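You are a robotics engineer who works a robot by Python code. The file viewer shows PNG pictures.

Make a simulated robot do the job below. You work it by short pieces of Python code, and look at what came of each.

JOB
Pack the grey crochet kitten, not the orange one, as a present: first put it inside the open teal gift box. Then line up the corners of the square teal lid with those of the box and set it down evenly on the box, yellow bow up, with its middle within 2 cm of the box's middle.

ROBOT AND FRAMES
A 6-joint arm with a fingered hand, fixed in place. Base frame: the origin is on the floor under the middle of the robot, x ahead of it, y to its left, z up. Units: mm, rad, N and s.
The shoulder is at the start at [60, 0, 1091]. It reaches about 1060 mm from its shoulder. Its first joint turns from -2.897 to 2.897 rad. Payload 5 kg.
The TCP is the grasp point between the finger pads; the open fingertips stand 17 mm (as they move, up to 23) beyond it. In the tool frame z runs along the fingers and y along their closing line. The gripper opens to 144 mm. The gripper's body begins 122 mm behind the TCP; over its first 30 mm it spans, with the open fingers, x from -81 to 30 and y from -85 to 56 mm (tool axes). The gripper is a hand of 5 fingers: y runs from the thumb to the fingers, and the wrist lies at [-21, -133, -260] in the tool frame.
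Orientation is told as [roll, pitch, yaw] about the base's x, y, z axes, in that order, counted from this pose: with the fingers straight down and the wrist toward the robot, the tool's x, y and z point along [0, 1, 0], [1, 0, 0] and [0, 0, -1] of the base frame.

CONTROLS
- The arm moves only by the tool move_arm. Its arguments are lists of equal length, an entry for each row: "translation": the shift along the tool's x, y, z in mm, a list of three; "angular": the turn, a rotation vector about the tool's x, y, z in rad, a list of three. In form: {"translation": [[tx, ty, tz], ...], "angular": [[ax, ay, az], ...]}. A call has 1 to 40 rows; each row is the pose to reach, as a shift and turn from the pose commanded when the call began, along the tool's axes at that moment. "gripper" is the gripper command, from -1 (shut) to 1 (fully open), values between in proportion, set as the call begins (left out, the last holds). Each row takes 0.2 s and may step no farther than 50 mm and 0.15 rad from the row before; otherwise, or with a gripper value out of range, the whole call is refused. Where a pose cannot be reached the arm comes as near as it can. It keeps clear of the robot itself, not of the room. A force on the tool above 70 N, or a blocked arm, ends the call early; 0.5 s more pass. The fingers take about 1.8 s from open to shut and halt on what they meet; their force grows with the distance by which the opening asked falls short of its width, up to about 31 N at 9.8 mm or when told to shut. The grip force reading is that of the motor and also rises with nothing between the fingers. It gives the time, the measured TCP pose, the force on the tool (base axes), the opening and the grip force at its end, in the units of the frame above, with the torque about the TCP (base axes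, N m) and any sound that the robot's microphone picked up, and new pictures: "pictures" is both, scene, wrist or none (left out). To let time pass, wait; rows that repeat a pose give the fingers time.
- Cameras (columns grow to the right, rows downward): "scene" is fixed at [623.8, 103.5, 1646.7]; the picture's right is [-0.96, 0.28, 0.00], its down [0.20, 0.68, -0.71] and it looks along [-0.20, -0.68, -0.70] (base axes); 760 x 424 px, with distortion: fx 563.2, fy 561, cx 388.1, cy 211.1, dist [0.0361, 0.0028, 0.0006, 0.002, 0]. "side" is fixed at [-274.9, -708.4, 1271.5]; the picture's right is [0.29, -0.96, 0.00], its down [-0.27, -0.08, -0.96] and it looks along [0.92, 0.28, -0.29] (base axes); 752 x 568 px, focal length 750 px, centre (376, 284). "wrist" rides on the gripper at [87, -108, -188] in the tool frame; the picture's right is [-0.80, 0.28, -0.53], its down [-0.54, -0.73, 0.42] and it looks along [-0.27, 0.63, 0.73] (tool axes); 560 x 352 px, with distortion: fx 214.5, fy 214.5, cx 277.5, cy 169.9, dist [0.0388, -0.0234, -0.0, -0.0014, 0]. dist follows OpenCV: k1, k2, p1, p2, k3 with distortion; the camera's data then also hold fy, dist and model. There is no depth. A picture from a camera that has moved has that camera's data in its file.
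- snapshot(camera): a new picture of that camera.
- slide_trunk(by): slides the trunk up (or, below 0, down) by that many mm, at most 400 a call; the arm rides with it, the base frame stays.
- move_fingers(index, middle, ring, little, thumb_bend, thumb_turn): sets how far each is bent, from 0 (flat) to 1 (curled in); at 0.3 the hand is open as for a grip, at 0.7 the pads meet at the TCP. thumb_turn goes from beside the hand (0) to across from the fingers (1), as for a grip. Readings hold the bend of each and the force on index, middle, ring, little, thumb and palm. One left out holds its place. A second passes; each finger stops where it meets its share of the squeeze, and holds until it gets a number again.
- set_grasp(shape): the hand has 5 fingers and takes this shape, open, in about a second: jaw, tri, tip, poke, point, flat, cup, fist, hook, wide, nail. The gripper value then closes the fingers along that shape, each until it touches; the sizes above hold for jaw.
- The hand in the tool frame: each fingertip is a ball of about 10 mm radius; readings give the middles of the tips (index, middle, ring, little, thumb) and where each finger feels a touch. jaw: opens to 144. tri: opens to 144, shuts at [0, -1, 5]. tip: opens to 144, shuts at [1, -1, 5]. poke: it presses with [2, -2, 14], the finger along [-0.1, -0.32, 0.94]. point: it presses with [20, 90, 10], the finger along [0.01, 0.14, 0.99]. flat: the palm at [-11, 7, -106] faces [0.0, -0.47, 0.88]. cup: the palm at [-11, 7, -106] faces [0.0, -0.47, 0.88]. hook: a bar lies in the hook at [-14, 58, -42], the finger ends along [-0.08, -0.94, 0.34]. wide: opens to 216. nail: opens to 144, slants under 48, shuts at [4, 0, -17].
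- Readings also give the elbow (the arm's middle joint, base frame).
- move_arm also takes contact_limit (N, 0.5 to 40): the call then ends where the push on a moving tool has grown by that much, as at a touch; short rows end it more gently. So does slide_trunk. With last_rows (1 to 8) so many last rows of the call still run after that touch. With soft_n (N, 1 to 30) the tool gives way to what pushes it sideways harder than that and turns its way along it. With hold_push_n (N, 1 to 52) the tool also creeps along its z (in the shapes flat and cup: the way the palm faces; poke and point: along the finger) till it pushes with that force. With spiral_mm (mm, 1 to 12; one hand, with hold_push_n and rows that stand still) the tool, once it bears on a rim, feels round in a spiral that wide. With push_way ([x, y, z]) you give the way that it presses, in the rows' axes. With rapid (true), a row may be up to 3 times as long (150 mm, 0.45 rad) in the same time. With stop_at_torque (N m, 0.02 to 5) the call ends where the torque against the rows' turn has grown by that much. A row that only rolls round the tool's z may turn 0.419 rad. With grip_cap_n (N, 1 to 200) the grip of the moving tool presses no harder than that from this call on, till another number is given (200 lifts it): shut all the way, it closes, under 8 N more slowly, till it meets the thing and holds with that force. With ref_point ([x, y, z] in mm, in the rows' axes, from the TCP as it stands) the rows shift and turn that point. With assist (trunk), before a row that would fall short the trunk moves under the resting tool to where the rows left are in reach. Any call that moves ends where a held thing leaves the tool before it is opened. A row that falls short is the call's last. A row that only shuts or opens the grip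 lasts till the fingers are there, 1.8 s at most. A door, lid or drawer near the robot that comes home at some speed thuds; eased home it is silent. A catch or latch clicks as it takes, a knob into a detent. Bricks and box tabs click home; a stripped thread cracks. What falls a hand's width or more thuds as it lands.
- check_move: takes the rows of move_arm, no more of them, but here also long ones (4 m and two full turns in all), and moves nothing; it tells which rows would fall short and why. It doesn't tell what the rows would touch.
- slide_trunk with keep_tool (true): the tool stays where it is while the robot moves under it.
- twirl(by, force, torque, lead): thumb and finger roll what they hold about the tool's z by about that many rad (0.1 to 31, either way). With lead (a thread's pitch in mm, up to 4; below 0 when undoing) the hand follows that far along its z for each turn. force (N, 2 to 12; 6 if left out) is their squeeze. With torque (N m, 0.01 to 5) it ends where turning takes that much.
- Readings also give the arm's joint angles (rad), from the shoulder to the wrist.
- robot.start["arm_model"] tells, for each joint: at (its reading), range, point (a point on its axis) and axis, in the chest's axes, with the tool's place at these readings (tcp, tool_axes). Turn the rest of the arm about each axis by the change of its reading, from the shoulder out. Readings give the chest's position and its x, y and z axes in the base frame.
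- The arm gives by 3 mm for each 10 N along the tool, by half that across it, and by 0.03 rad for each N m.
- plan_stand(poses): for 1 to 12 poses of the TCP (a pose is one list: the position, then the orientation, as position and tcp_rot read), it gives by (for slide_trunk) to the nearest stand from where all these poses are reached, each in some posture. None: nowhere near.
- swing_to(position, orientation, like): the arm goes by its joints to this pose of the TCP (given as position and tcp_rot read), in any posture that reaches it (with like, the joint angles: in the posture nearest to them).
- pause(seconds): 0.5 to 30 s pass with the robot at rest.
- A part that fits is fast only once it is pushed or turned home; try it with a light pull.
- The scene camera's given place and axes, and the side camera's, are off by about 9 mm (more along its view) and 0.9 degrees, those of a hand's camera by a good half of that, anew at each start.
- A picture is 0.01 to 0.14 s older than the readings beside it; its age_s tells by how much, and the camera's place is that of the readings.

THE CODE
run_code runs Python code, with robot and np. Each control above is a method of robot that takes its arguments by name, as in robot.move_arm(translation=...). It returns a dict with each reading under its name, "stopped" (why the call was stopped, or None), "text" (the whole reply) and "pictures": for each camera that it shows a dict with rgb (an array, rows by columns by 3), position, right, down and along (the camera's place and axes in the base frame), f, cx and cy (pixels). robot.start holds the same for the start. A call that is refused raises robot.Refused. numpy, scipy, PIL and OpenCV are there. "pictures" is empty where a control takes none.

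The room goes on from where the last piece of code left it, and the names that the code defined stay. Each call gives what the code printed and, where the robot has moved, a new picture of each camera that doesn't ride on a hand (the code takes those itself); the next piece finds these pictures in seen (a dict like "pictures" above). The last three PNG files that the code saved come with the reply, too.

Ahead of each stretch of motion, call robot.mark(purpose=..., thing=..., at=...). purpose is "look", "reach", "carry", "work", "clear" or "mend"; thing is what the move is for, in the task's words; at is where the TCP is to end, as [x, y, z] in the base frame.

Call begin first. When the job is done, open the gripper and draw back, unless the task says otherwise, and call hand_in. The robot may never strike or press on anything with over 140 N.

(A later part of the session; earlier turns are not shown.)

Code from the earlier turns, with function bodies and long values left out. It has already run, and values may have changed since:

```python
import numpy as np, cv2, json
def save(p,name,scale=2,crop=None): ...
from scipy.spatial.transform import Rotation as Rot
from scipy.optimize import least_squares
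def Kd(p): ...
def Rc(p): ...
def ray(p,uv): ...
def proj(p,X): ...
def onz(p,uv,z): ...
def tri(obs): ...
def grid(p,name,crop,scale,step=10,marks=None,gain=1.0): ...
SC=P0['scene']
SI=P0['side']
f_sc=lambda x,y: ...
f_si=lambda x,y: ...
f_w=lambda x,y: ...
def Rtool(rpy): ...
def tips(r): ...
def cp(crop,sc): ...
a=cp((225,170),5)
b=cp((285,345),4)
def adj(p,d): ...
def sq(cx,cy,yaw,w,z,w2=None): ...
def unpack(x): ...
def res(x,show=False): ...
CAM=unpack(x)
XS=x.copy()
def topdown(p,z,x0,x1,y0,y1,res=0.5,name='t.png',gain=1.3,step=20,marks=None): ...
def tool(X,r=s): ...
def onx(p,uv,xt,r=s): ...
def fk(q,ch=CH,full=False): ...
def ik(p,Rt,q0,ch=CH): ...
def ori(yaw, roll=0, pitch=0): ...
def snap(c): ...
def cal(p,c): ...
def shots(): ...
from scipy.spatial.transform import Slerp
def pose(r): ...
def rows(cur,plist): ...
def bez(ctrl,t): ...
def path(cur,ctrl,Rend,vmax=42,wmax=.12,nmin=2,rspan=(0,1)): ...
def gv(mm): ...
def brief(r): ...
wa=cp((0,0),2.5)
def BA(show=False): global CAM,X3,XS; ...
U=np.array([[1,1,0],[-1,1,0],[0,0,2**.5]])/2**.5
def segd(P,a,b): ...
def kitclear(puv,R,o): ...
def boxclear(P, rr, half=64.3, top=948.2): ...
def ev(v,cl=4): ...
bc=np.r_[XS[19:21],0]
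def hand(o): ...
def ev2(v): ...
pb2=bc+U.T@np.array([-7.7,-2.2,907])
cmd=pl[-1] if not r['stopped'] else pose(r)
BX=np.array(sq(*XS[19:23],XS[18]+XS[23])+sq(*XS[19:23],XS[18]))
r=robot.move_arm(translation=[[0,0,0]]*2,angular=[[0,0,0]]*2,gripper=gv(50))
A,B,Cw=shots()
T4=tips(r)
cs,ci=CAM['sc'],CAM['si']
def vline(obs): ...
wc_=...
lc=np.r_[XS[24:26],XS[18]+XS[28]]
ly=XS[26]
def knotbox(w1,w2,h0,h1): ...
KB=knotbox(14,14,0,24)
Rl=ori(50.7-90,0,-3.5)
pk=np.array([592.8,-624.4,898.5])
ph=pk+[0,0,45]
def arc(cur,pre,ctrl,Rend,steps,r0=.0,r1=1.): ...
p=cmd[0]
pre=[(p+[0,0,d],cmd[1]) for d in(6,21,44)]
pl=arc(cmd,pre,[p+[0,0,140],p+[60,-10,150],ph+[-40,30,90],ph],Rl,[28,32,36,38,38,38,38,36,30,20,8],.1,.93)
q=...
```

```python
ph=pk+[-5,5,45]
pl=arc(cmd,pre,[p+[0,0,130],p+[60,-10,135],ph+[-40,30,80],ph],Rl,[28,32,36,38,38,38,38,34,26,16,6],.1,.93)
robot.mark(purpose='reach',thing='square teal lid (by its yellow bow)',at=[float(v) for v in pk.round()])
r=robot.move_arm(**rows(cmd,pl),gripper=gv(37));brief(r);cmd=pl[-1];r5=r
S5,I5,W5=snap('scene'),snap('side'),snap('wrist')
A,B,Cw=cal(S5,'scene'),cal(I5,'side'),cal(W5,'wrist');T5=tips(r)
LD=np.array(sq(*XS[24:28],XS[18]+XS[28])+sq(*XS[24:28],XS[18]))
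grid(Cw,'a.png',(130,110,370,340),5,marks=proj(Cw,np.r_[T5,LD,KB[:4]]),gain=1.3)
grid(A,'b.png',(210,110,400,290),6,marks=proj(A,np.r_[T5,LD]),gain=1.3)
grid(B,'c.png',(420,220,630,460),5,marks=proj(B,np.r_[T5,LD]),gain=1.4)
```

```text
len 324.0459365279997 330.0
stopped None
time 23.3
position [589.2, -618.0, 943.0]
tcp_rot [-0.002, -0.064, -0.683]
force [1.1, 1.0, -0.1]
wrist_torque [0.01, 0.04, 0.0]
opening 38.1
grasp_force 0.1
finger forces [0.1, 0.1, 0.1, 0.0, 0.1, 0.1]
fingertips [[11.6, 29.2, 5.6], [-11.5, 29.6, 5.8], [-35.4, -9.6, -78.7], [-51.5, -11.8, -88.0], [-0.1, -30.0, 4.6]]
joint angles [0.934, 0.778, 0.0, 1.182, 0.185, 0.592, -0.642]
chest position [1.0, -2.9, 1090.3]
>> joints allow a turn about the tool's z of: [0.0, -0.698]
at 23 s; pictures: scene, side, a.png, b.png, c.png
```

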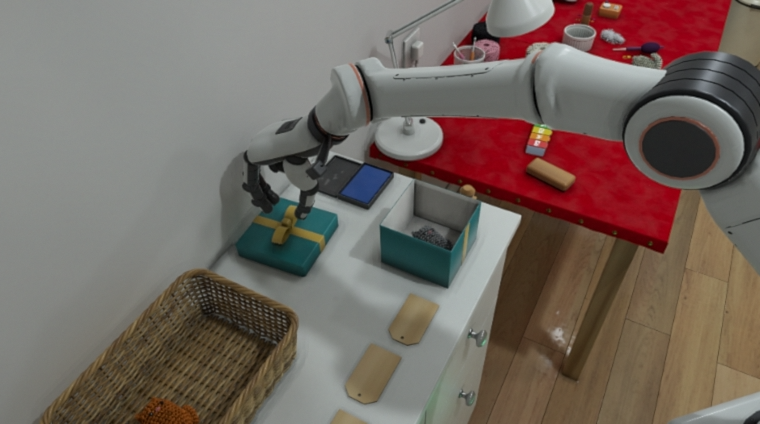

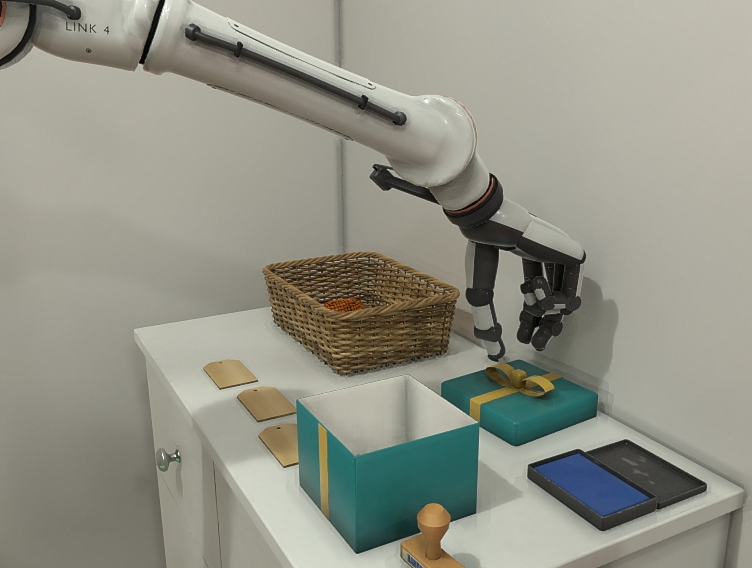

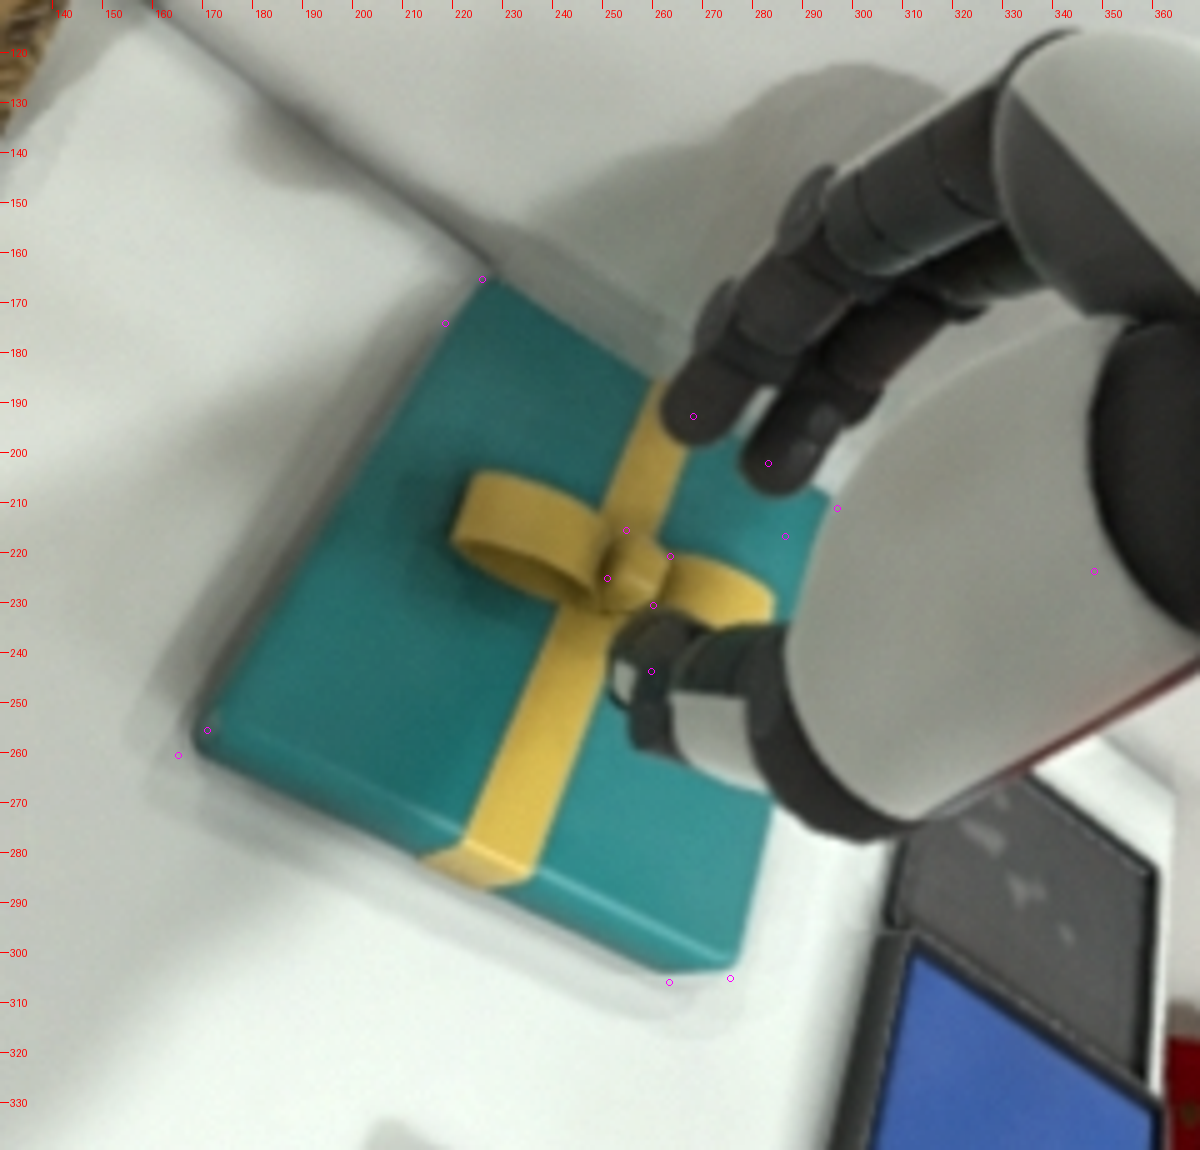

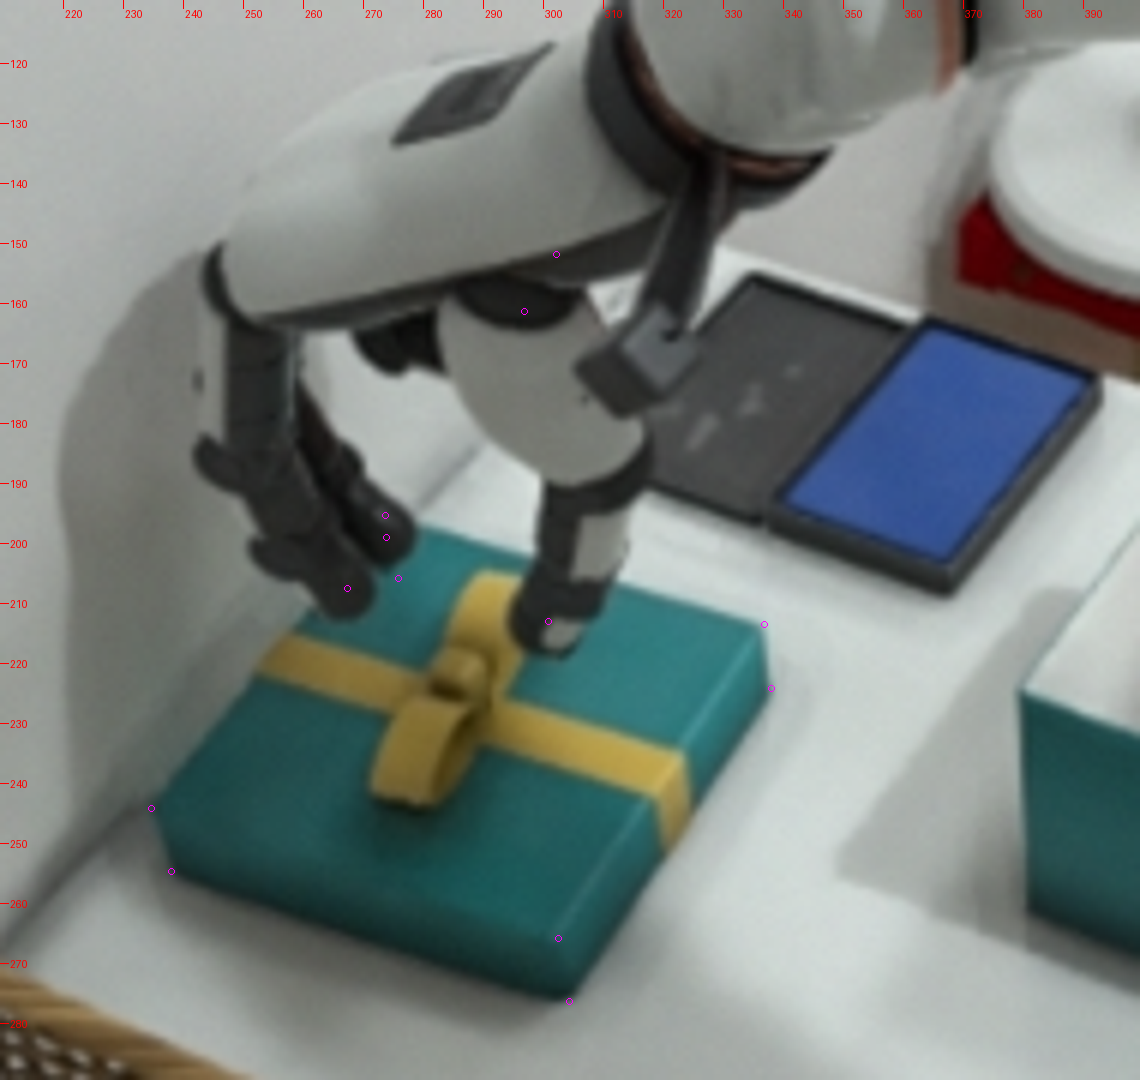

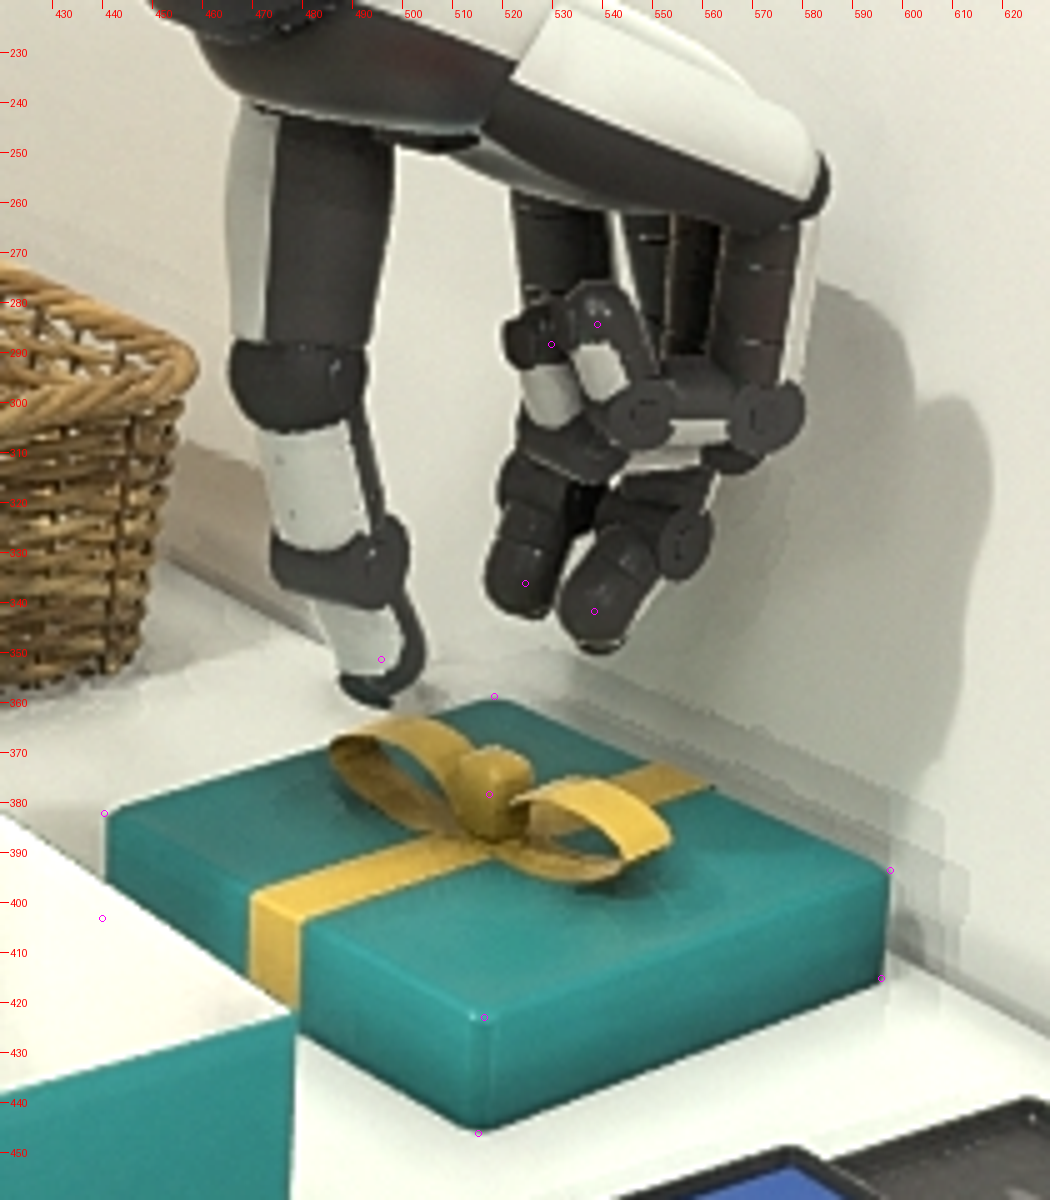

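```python
pk=np.array([592.2,-625.0,899.0])
pl=path(cmd,[pk+[0,0,20],pk],Rl,vmax=16)
r=robot.move_arm(**rows(cmd,pl),contact_limit=3);brief(r);cmd=pl[-1] if not r['stopped'] else pose(r)
A,B,Cw=shots();T6=tips(r);print(T6.round(1))
grid(Cw,'a.png',(190,140,340,290),7,marks=proj(Cw,np.r_[T6[[0,1,4]]]),gain=1.3)
grid(A,'b.png',(230,160,345,285),8,marks=proj(A,np.r_[T6[[0,1,4]]]),gain=1.3)
grid(B,'c.png',(450,310,610,430),7,marks=proj(B,np.r_[T6[[0,1,4]]]),gain=1.4)
```

```text
stopped stopped in row 4: the force on the tool changed by as much as was asked; the commanded pose now lies on the row's line, as far along as the tool got
time 25.9
position [592.9, -624.5, 898.9]
tcp_rot [0.0, -0.064, -0.683]
force [-0.6, -0.3, 1.7]
wrist_torque [0.06, 0.02, -0.02]
opening 38.1
grasp_force 0.1
finger forces [0.0, 0.1, 0.1, 0.0, 1.1, 0.0]
fingertips [[11.6, 29.2, 5.6], [-11.5, 29.6, 5.8], [-35.4, -9.6, -78.7], [-51.5, -11.8, -88.0], [-0.1, -30.0, 4.6]]
joint angles [0.934, 0.85, 0.0, 1.171, 0.246, 0.525, -0.672]
chest position [1.0, -2.9, 1090.3]
>> touch: [-, -, -, -, [4.9, -33.6, 16.8]]
>> joints allow a turn about the tool's z of: [0.0, -0.698]
>> stopped in row 4: the force on the tool changed by as much as was asked; the commanded pose now lies on the row's line, as far along as the tool got
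[[ 623.1 -634.1  895.2]
 [ 608.8 -652.3  895. ]
 [ 559.2 -642.7  976.8]
 [ 546.9 -653.5  986. ]
 [ 569.8 -605.9  892.4]]
at 26 s; pictures: scene, side, a.png, b.png, c.png
```

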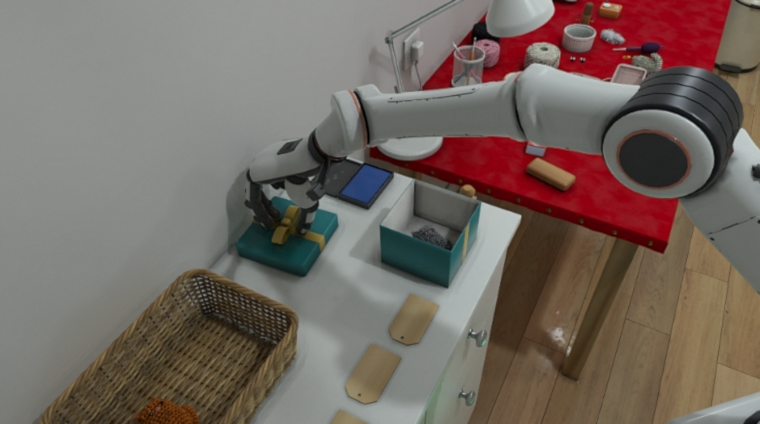

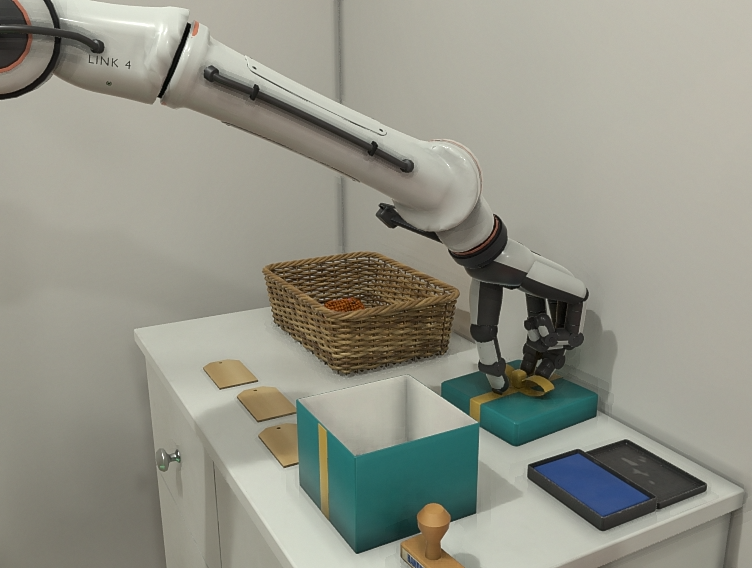

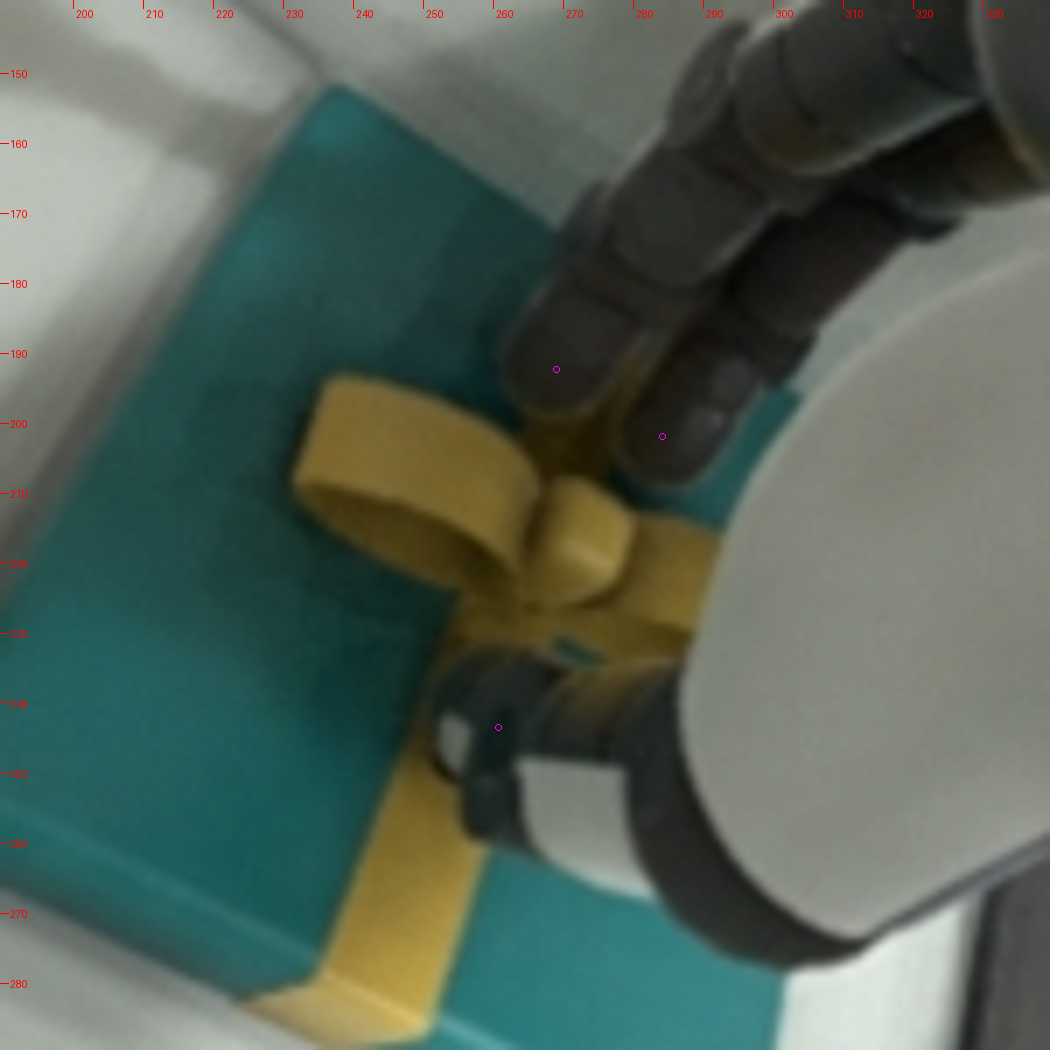

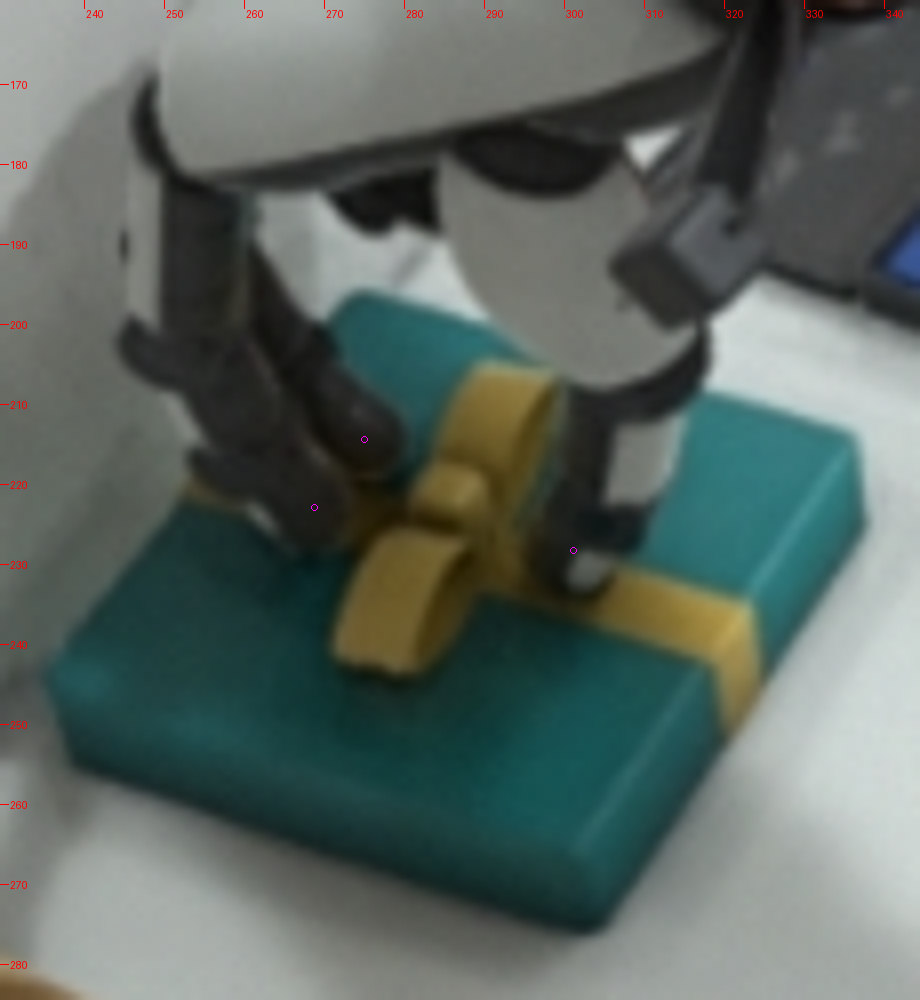

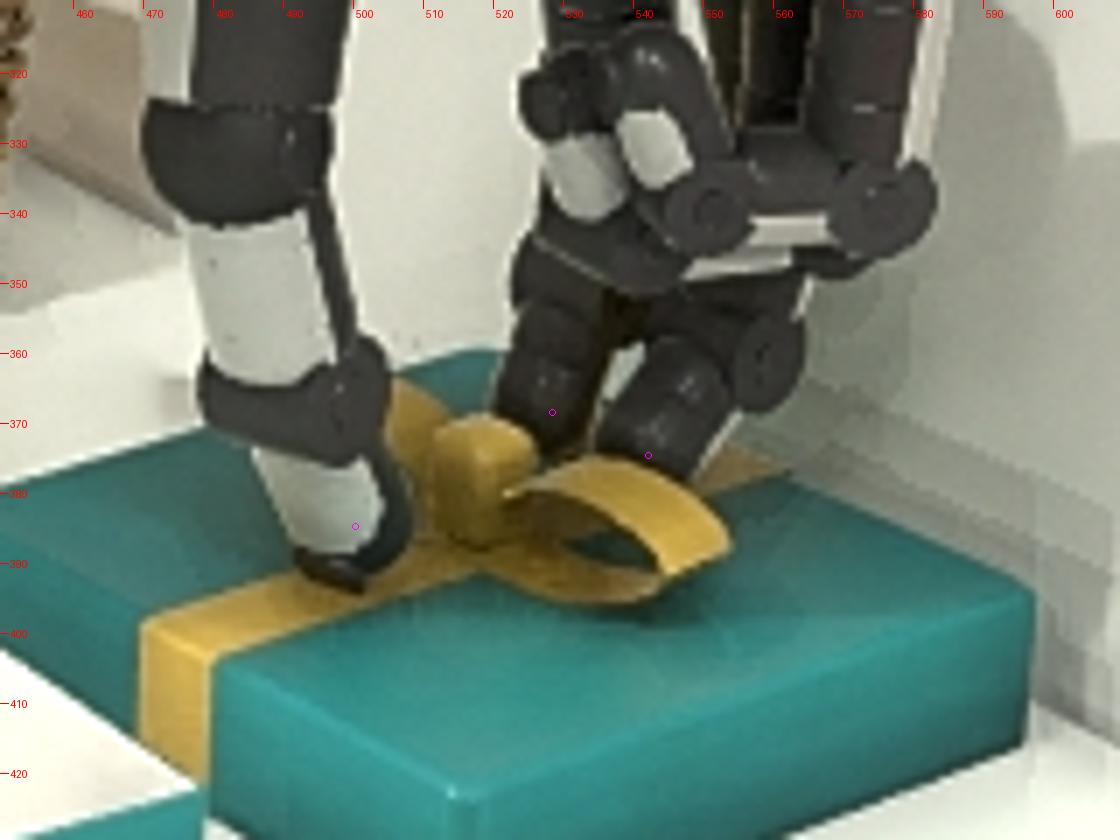

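```python
tgt=(cmd[0]+[0,0,1.5],cmd[1])
r=robot.move_arm(**rows(cmd,[tgt]*6),gripper=-1,grip_cap_n=12);brief(r);cmd=tgt
A,B,Cw=shots();T6=tips(r);print(T6.round(1))
grid(Cw,'a.png',(190,140,340,290),7,marks=proj(Cw,np.r_[T6[[0,1,4]]]),gain=1.3)
grid(A,'b.png',(230,160,345,285),8,marks=proj(A,np.r_[T6[[0,1,4]],LD]),gain=1.3)
grid(B,'c.png',(430,310,610,455),6,marks=proj(B,np.r_[T6[[0,1,4]],LD]),gain=1.4)
```

```text
stopped None
time 28.2
position [594.1, -624.8, 901.3]
tcp_rot [-0.002, -0.064, -0.681]
force [-0.4, -0.4, 0.1]
wrist_torque [-0.04, 0.01, -0.02]
opening 10.3
grasp_force 12.1
finger forces [5.8, 7.1, 0.0, 0.1, 13.0, 0.0]
fingertips [[12.6, 11.7, 5.8], [-12.1, 14.1, 6.2], [-34.9, -8.9, -89.8], [-52.3, -8.7, -98.2], [-0.1, -19.9, 3.7]]
joint angles [0.934, 0.846, 0.0, 1.173, 0.243, 0.525, -0.668]
chest position [1.0, -2.9, 1090.3]
>> mean force: [-0.01, 0.12, 0.22]
>> touch: [[12.3, 3.5, 5.3], [-12.4, 6.4, 5.5], -, -, [-0.2, -12.9, 4.7]]
>> joints allow a turn about the tool's z of: [0.0, -0.698]
[[ 611.4 -622.6  896.2]
 [ 597.7 -643.3  896. ]
 [ 560.9 -642.6  990.4]
 [ 549.7 -655.9  998.8]
 [ 578.8 -612.5  896.3]]
at 28 s; pictures: scene, side, a.png, b.png, c.png
```

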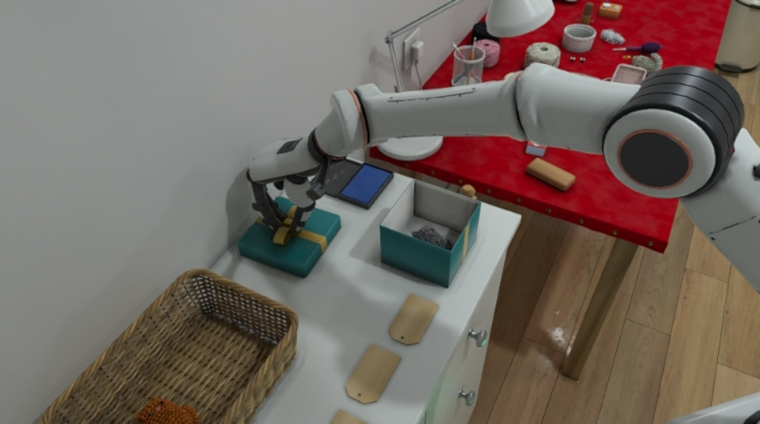

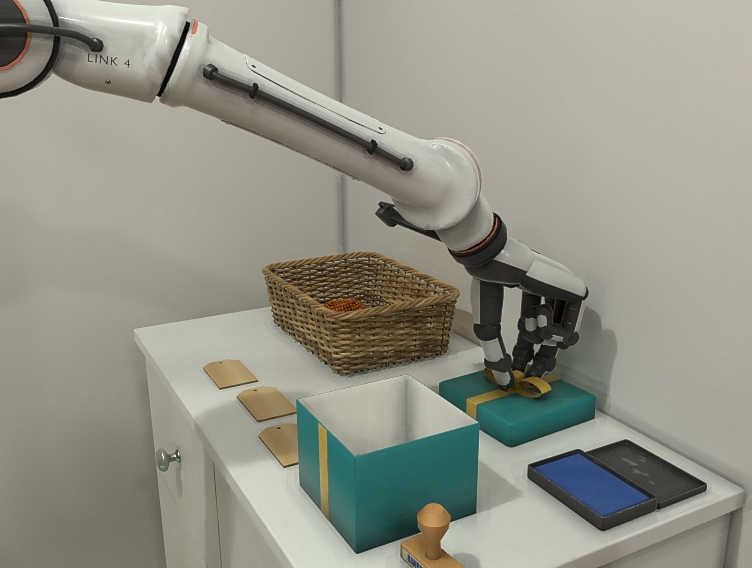

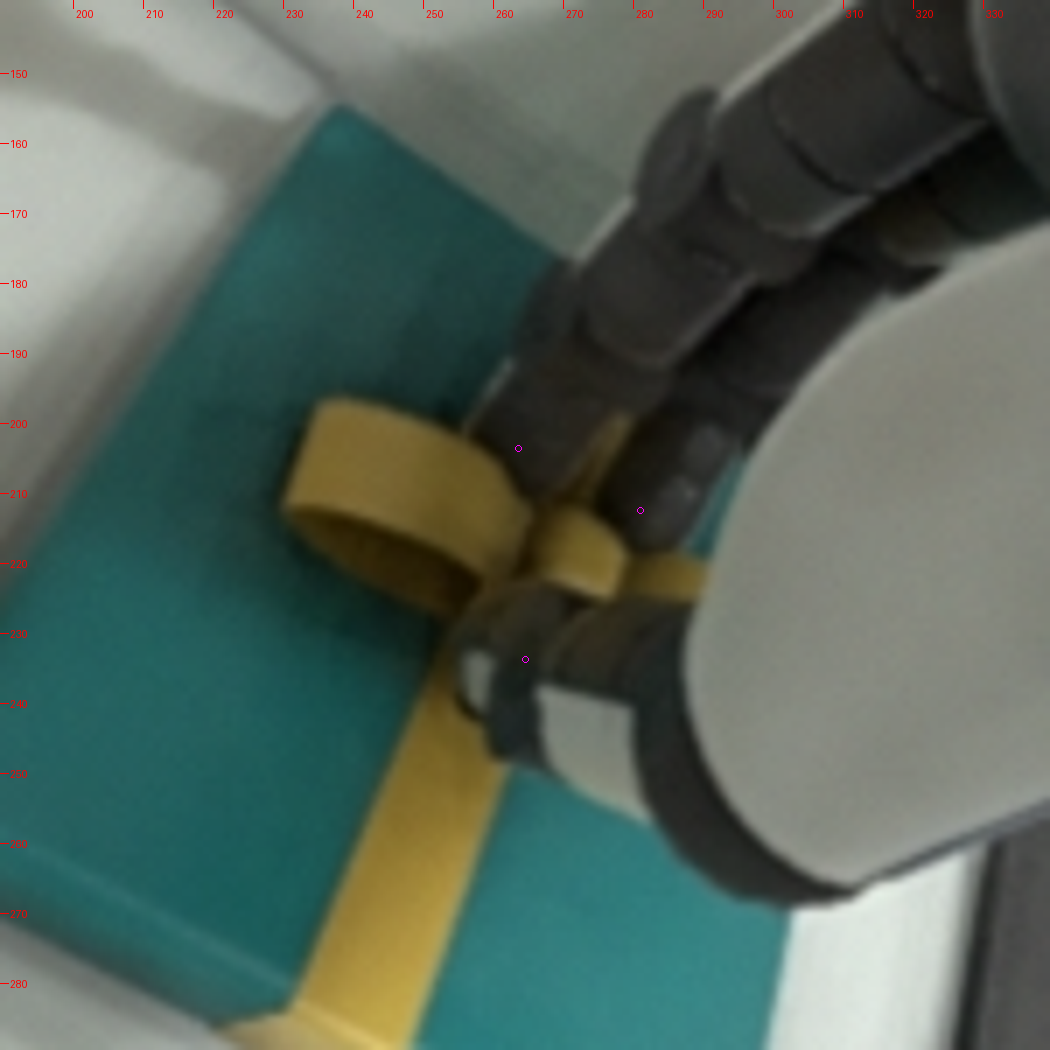

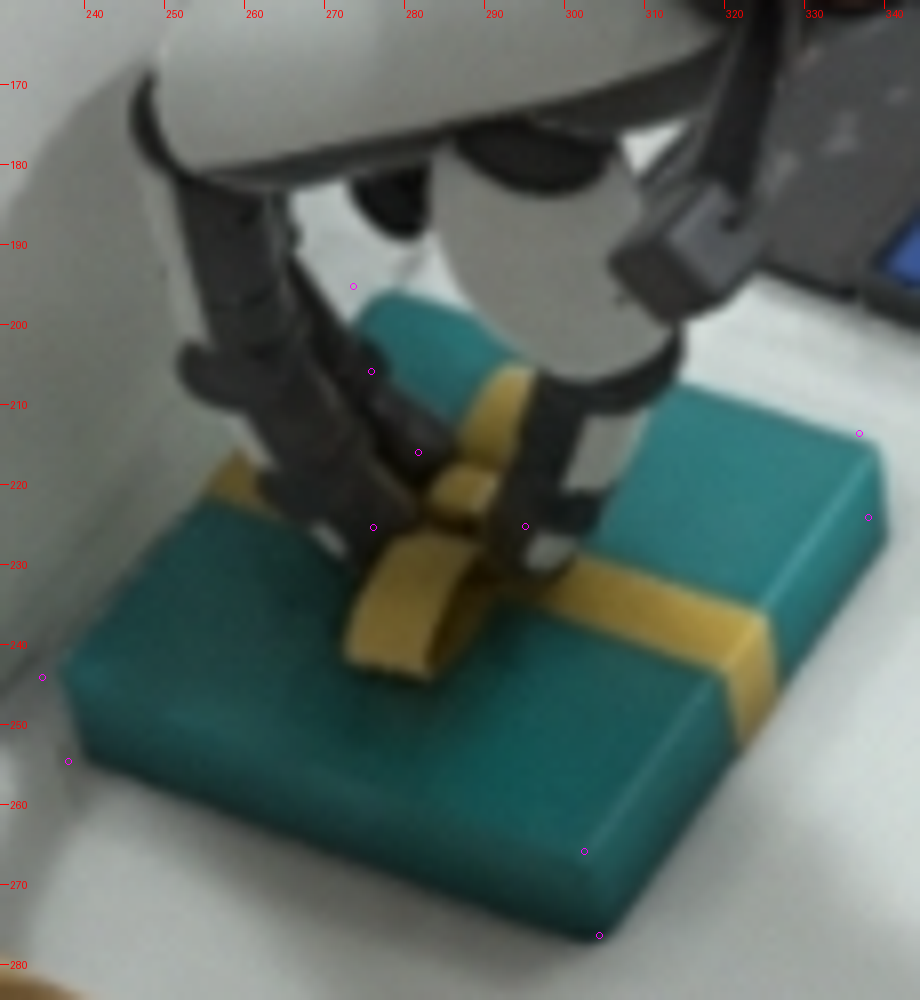

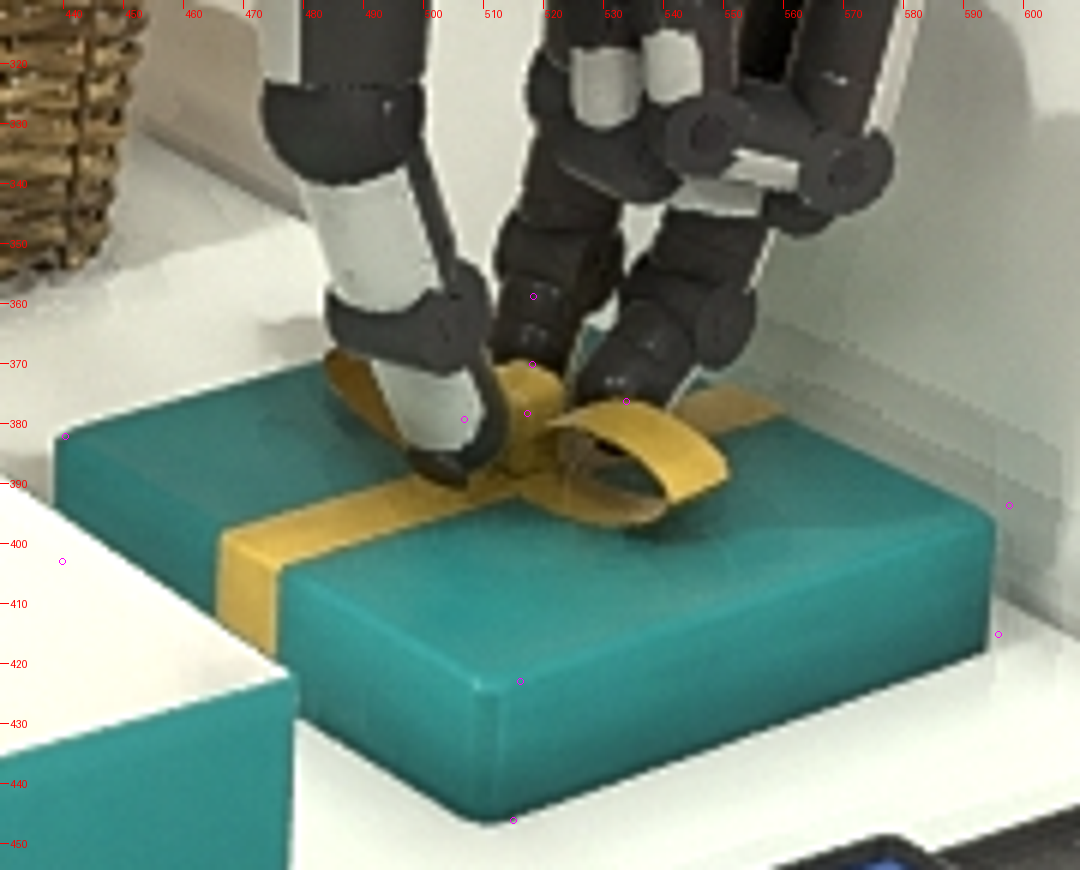

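```python
r6=r;S6,I6=snap('scene'),snap('side')
s6=cp((230,160),8);i6=cp((430,310),6)
def fitlid(obs,x0,w=XS[27],h=XS[28],flat=False):
    def corners(v):
        R=Rot.from_euler('xyz',[v[3],v[4],v[5]]).as_matrix()
        return np.array(sq(0,0,0,w,h)+sq(0,0,0,w,0))@R.T+v[:3]
    f=lambda v:np.concatenate([proj(p,corners(v)[i])[0]-uv for p,i,uv in obs])
    o=least_squares(f,x0,x_scale='jac');return o.x,o.fun
v,e=fitlid([(cs,0,s6(878,440)),(cs,1,s6(595,858)),(cs,2,s6(58,675)),(cs,3,s6(378,288)),(cs,4,s6(889,542)),(cs,5,s6(605,946)),(cs,6,s6(85,765)),
 (ci,0,i6(490,688)),(ci,1,i6(55,435)),(ci,3,i6(996,515)),(ci,4,i6(490,827)),(ci,7,i6(988,650))],np.r_[590,-622,851,0,0,.88])
print(v[:3],np.degrees(v[3:]),e.round(1))
Rlid=Rot.from_euler('xyz',v[3:]).as_matrix()
dR=Rot.from_euler('z',XS[21]-v[5]).as_matrix()
Rh=dR@cmd[1];off=dR@(cmd[0]-v[:3]);print(off)
ph=np.r_[XS[19:21],XS[18]+XS[23]+18]+off
p=cmd[0];pre=[(p+[0,0,d],cmd[1]) for d in(4,14)]
pl=arc(cmd,pre,[p+[-3,3,100],p+[-20,15,150],ph+[70,-30,30],ph],Rh,[18,26,32,35,35,35,35,35,32,26,18,11,5],.1,.9)
for P_,Q in pl:
    c0=P_-off;print(P_.round(),'lid bottom',c0[2].round(),'gap to box (uv)',(np.abs(U@(c0-bc))[:2]-134).round())
print(robot.check_move(**rows(cmd,pl+[(ph-[0,0,45],Rh)]))['text'])
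```

```text
[ 590.059 -622.025  851.159] [ 0.103 -0.17  49.319] [ 0.1  0.6 -0.5  0.2 -0.2  0.1  0.   0.3 -0.2 -1.6  0.2 -0.3 -0.3 -0.6  0.6  0.1 -0.5  0.4  0.2  0.5 -0.7  0.1 -0.4 -0.4]
[ 2.652 -2.676 49.241]
len 330.6951284828034 343.0
[ 593. -624.  904.] lid bottom 855.0 gap to box (uv) [-39. 103.]
[ 593. -624.  914.] lid bottom 865.0 gap to box (uv) [-39. 103.]
[ 592. -624.  932.] lid bottom 882.0 gap to box (uv) [-39. 101.]
[ 589. -622.  956.] lid bottom 907.0 gap to box (uv) [-40.  98.]
[ 579. -617.  985.] lid bottom 936.0 gap to box (uv) [-43.  87.]
[ 559. -607. 1010.] lid bottom 961.0 gap to box (uv) [-51.  66.]
[ 531. -595. 1025.] lid bottom 976.0 gap to box (uv) [-62.  38.]
[ 501. -583. 1033.] lid bottom 983.0 gap to box (uv) [-75.   8.]
[ 470. -570. 1035.] lid bottom 986.0 gap to box (uv) [-88. -23.]
[ 439. -557. 1034.] lid bottom 985.0 gap to box (uv) [-101.  -54.]
[ 410. -546. 1030.] lid bottom 981.0 gap to box (uv) [-113.  -82.]
[ 387. -536. 1025.] lid bottom 976.0 gap to box (uv) [-122. -105.]
[ 372. -530. 1021.] lid bottom 971.0 gap to box (uv) [-129. -121.]
[ 363. -526. 1017.] lid bottom 968.0 gap to box (uv) [-132. -130.]
[ 359. -524. 1015.] lid bottom 966.0 gap to box (uv) [-134. -134.]
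every row is in reach
fingertips at the last pose, as now bent (base frame): [[376.0, -522.0, 966.0], [361.0, -542.0, 966.0], [324.0, -539.0, 1061.0], [313.0, -550.0, 1069.0], [344.0, -510.0, 966.0]]
at 28 s; pictures: scene, side
```

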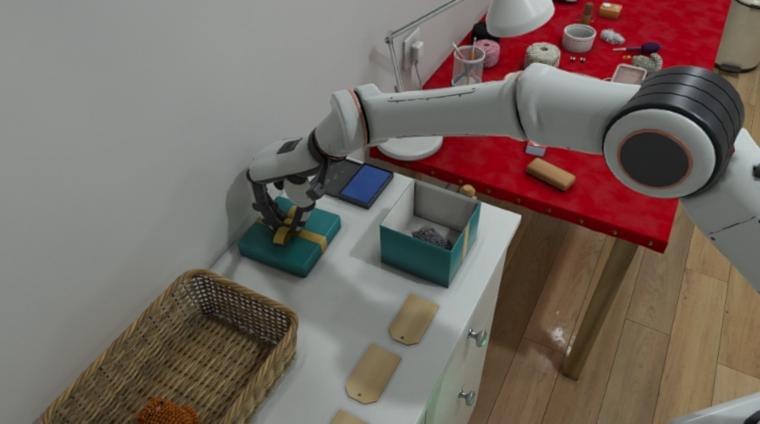

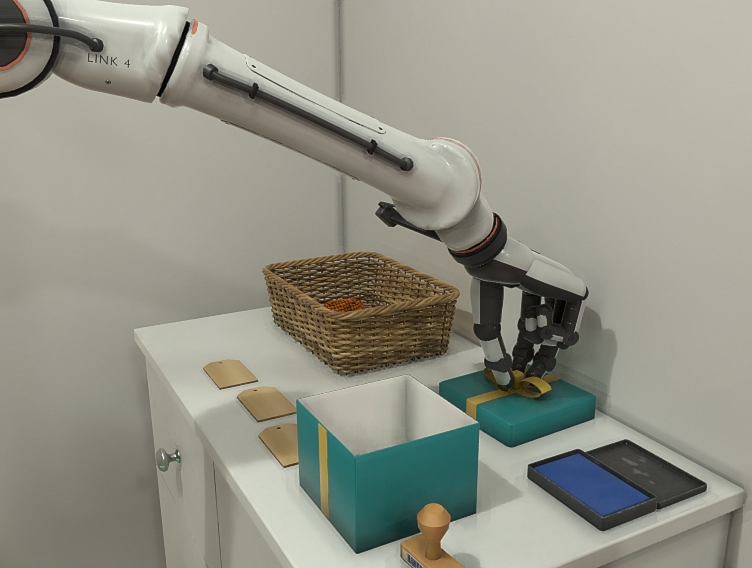

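```python
robot.mark(purpose='carry',thing='square teal lid',at=[float(v_) for v_ in (ph-[0,0,44]).round()])
r=robot.move_arm(**rows(cmd,pl));brief(r);cmd=pl[-1];r7=r
S7,I7,W7=snap('scene'),snap('side'),snap('wrist')
LP=np.array(sq(*XS[19:22],XS[27],XS[18]+XS[23]+18+XS[28])+sq(*XS[19:22],XS[27],XS[18]+XS[23]+18))
grid(cal(W7,'wrist'),'a.png',(120,100,380,352),4,marks=proj(cal(W7,'wrist'),np.r_[LP,BX]),gain=1.3)
grid(S7,'b.png',(360,140,505,300),7,marks=proj(cs,np.r_[LP,BX]),gain=1.4)
grid(I7,'c.png',(275,310,505,560),5,marks=proj(ci,np.r_[LP,BX]),gain=1.4)
```

```text
stopped None
time 32.4
position [359.6, -523.9, 1016.2]
tcp_rot [-0.001, -0.059, -0.758]
force [0.5, -0.1, 0.8]
wrist_torque [-0.04, -0.01, -0.01]
opening 9.4
grasp_force 11.9
finger forces [5.4, 7.4, 0.0, 0.0, 12.9, 0.1]
fingertips [[12.3, 10.8, 5.8], [-11.5, 12.7, 5.9], [-34.6, -7.1, -92.8], [-51.5, -6.8, -99.7], [-0.1, -19.9, 3.7]]
joint angles [1.185, 0.154, 0.0, 1.927, 0.473, 0.555, -1.035]
chest position [0.0, -0.9, 1091.2]
>> touch: [[12.3, 3.5, 6.2], [-11.9, 6.4, 5.0], -, -, [0.7, -12.2, 6.1]]
>> joints allow a turn about the tool's z of: [0.0, -1.745]
at 32 s; pictures: scene, side, a.png, b.png, c.png
```

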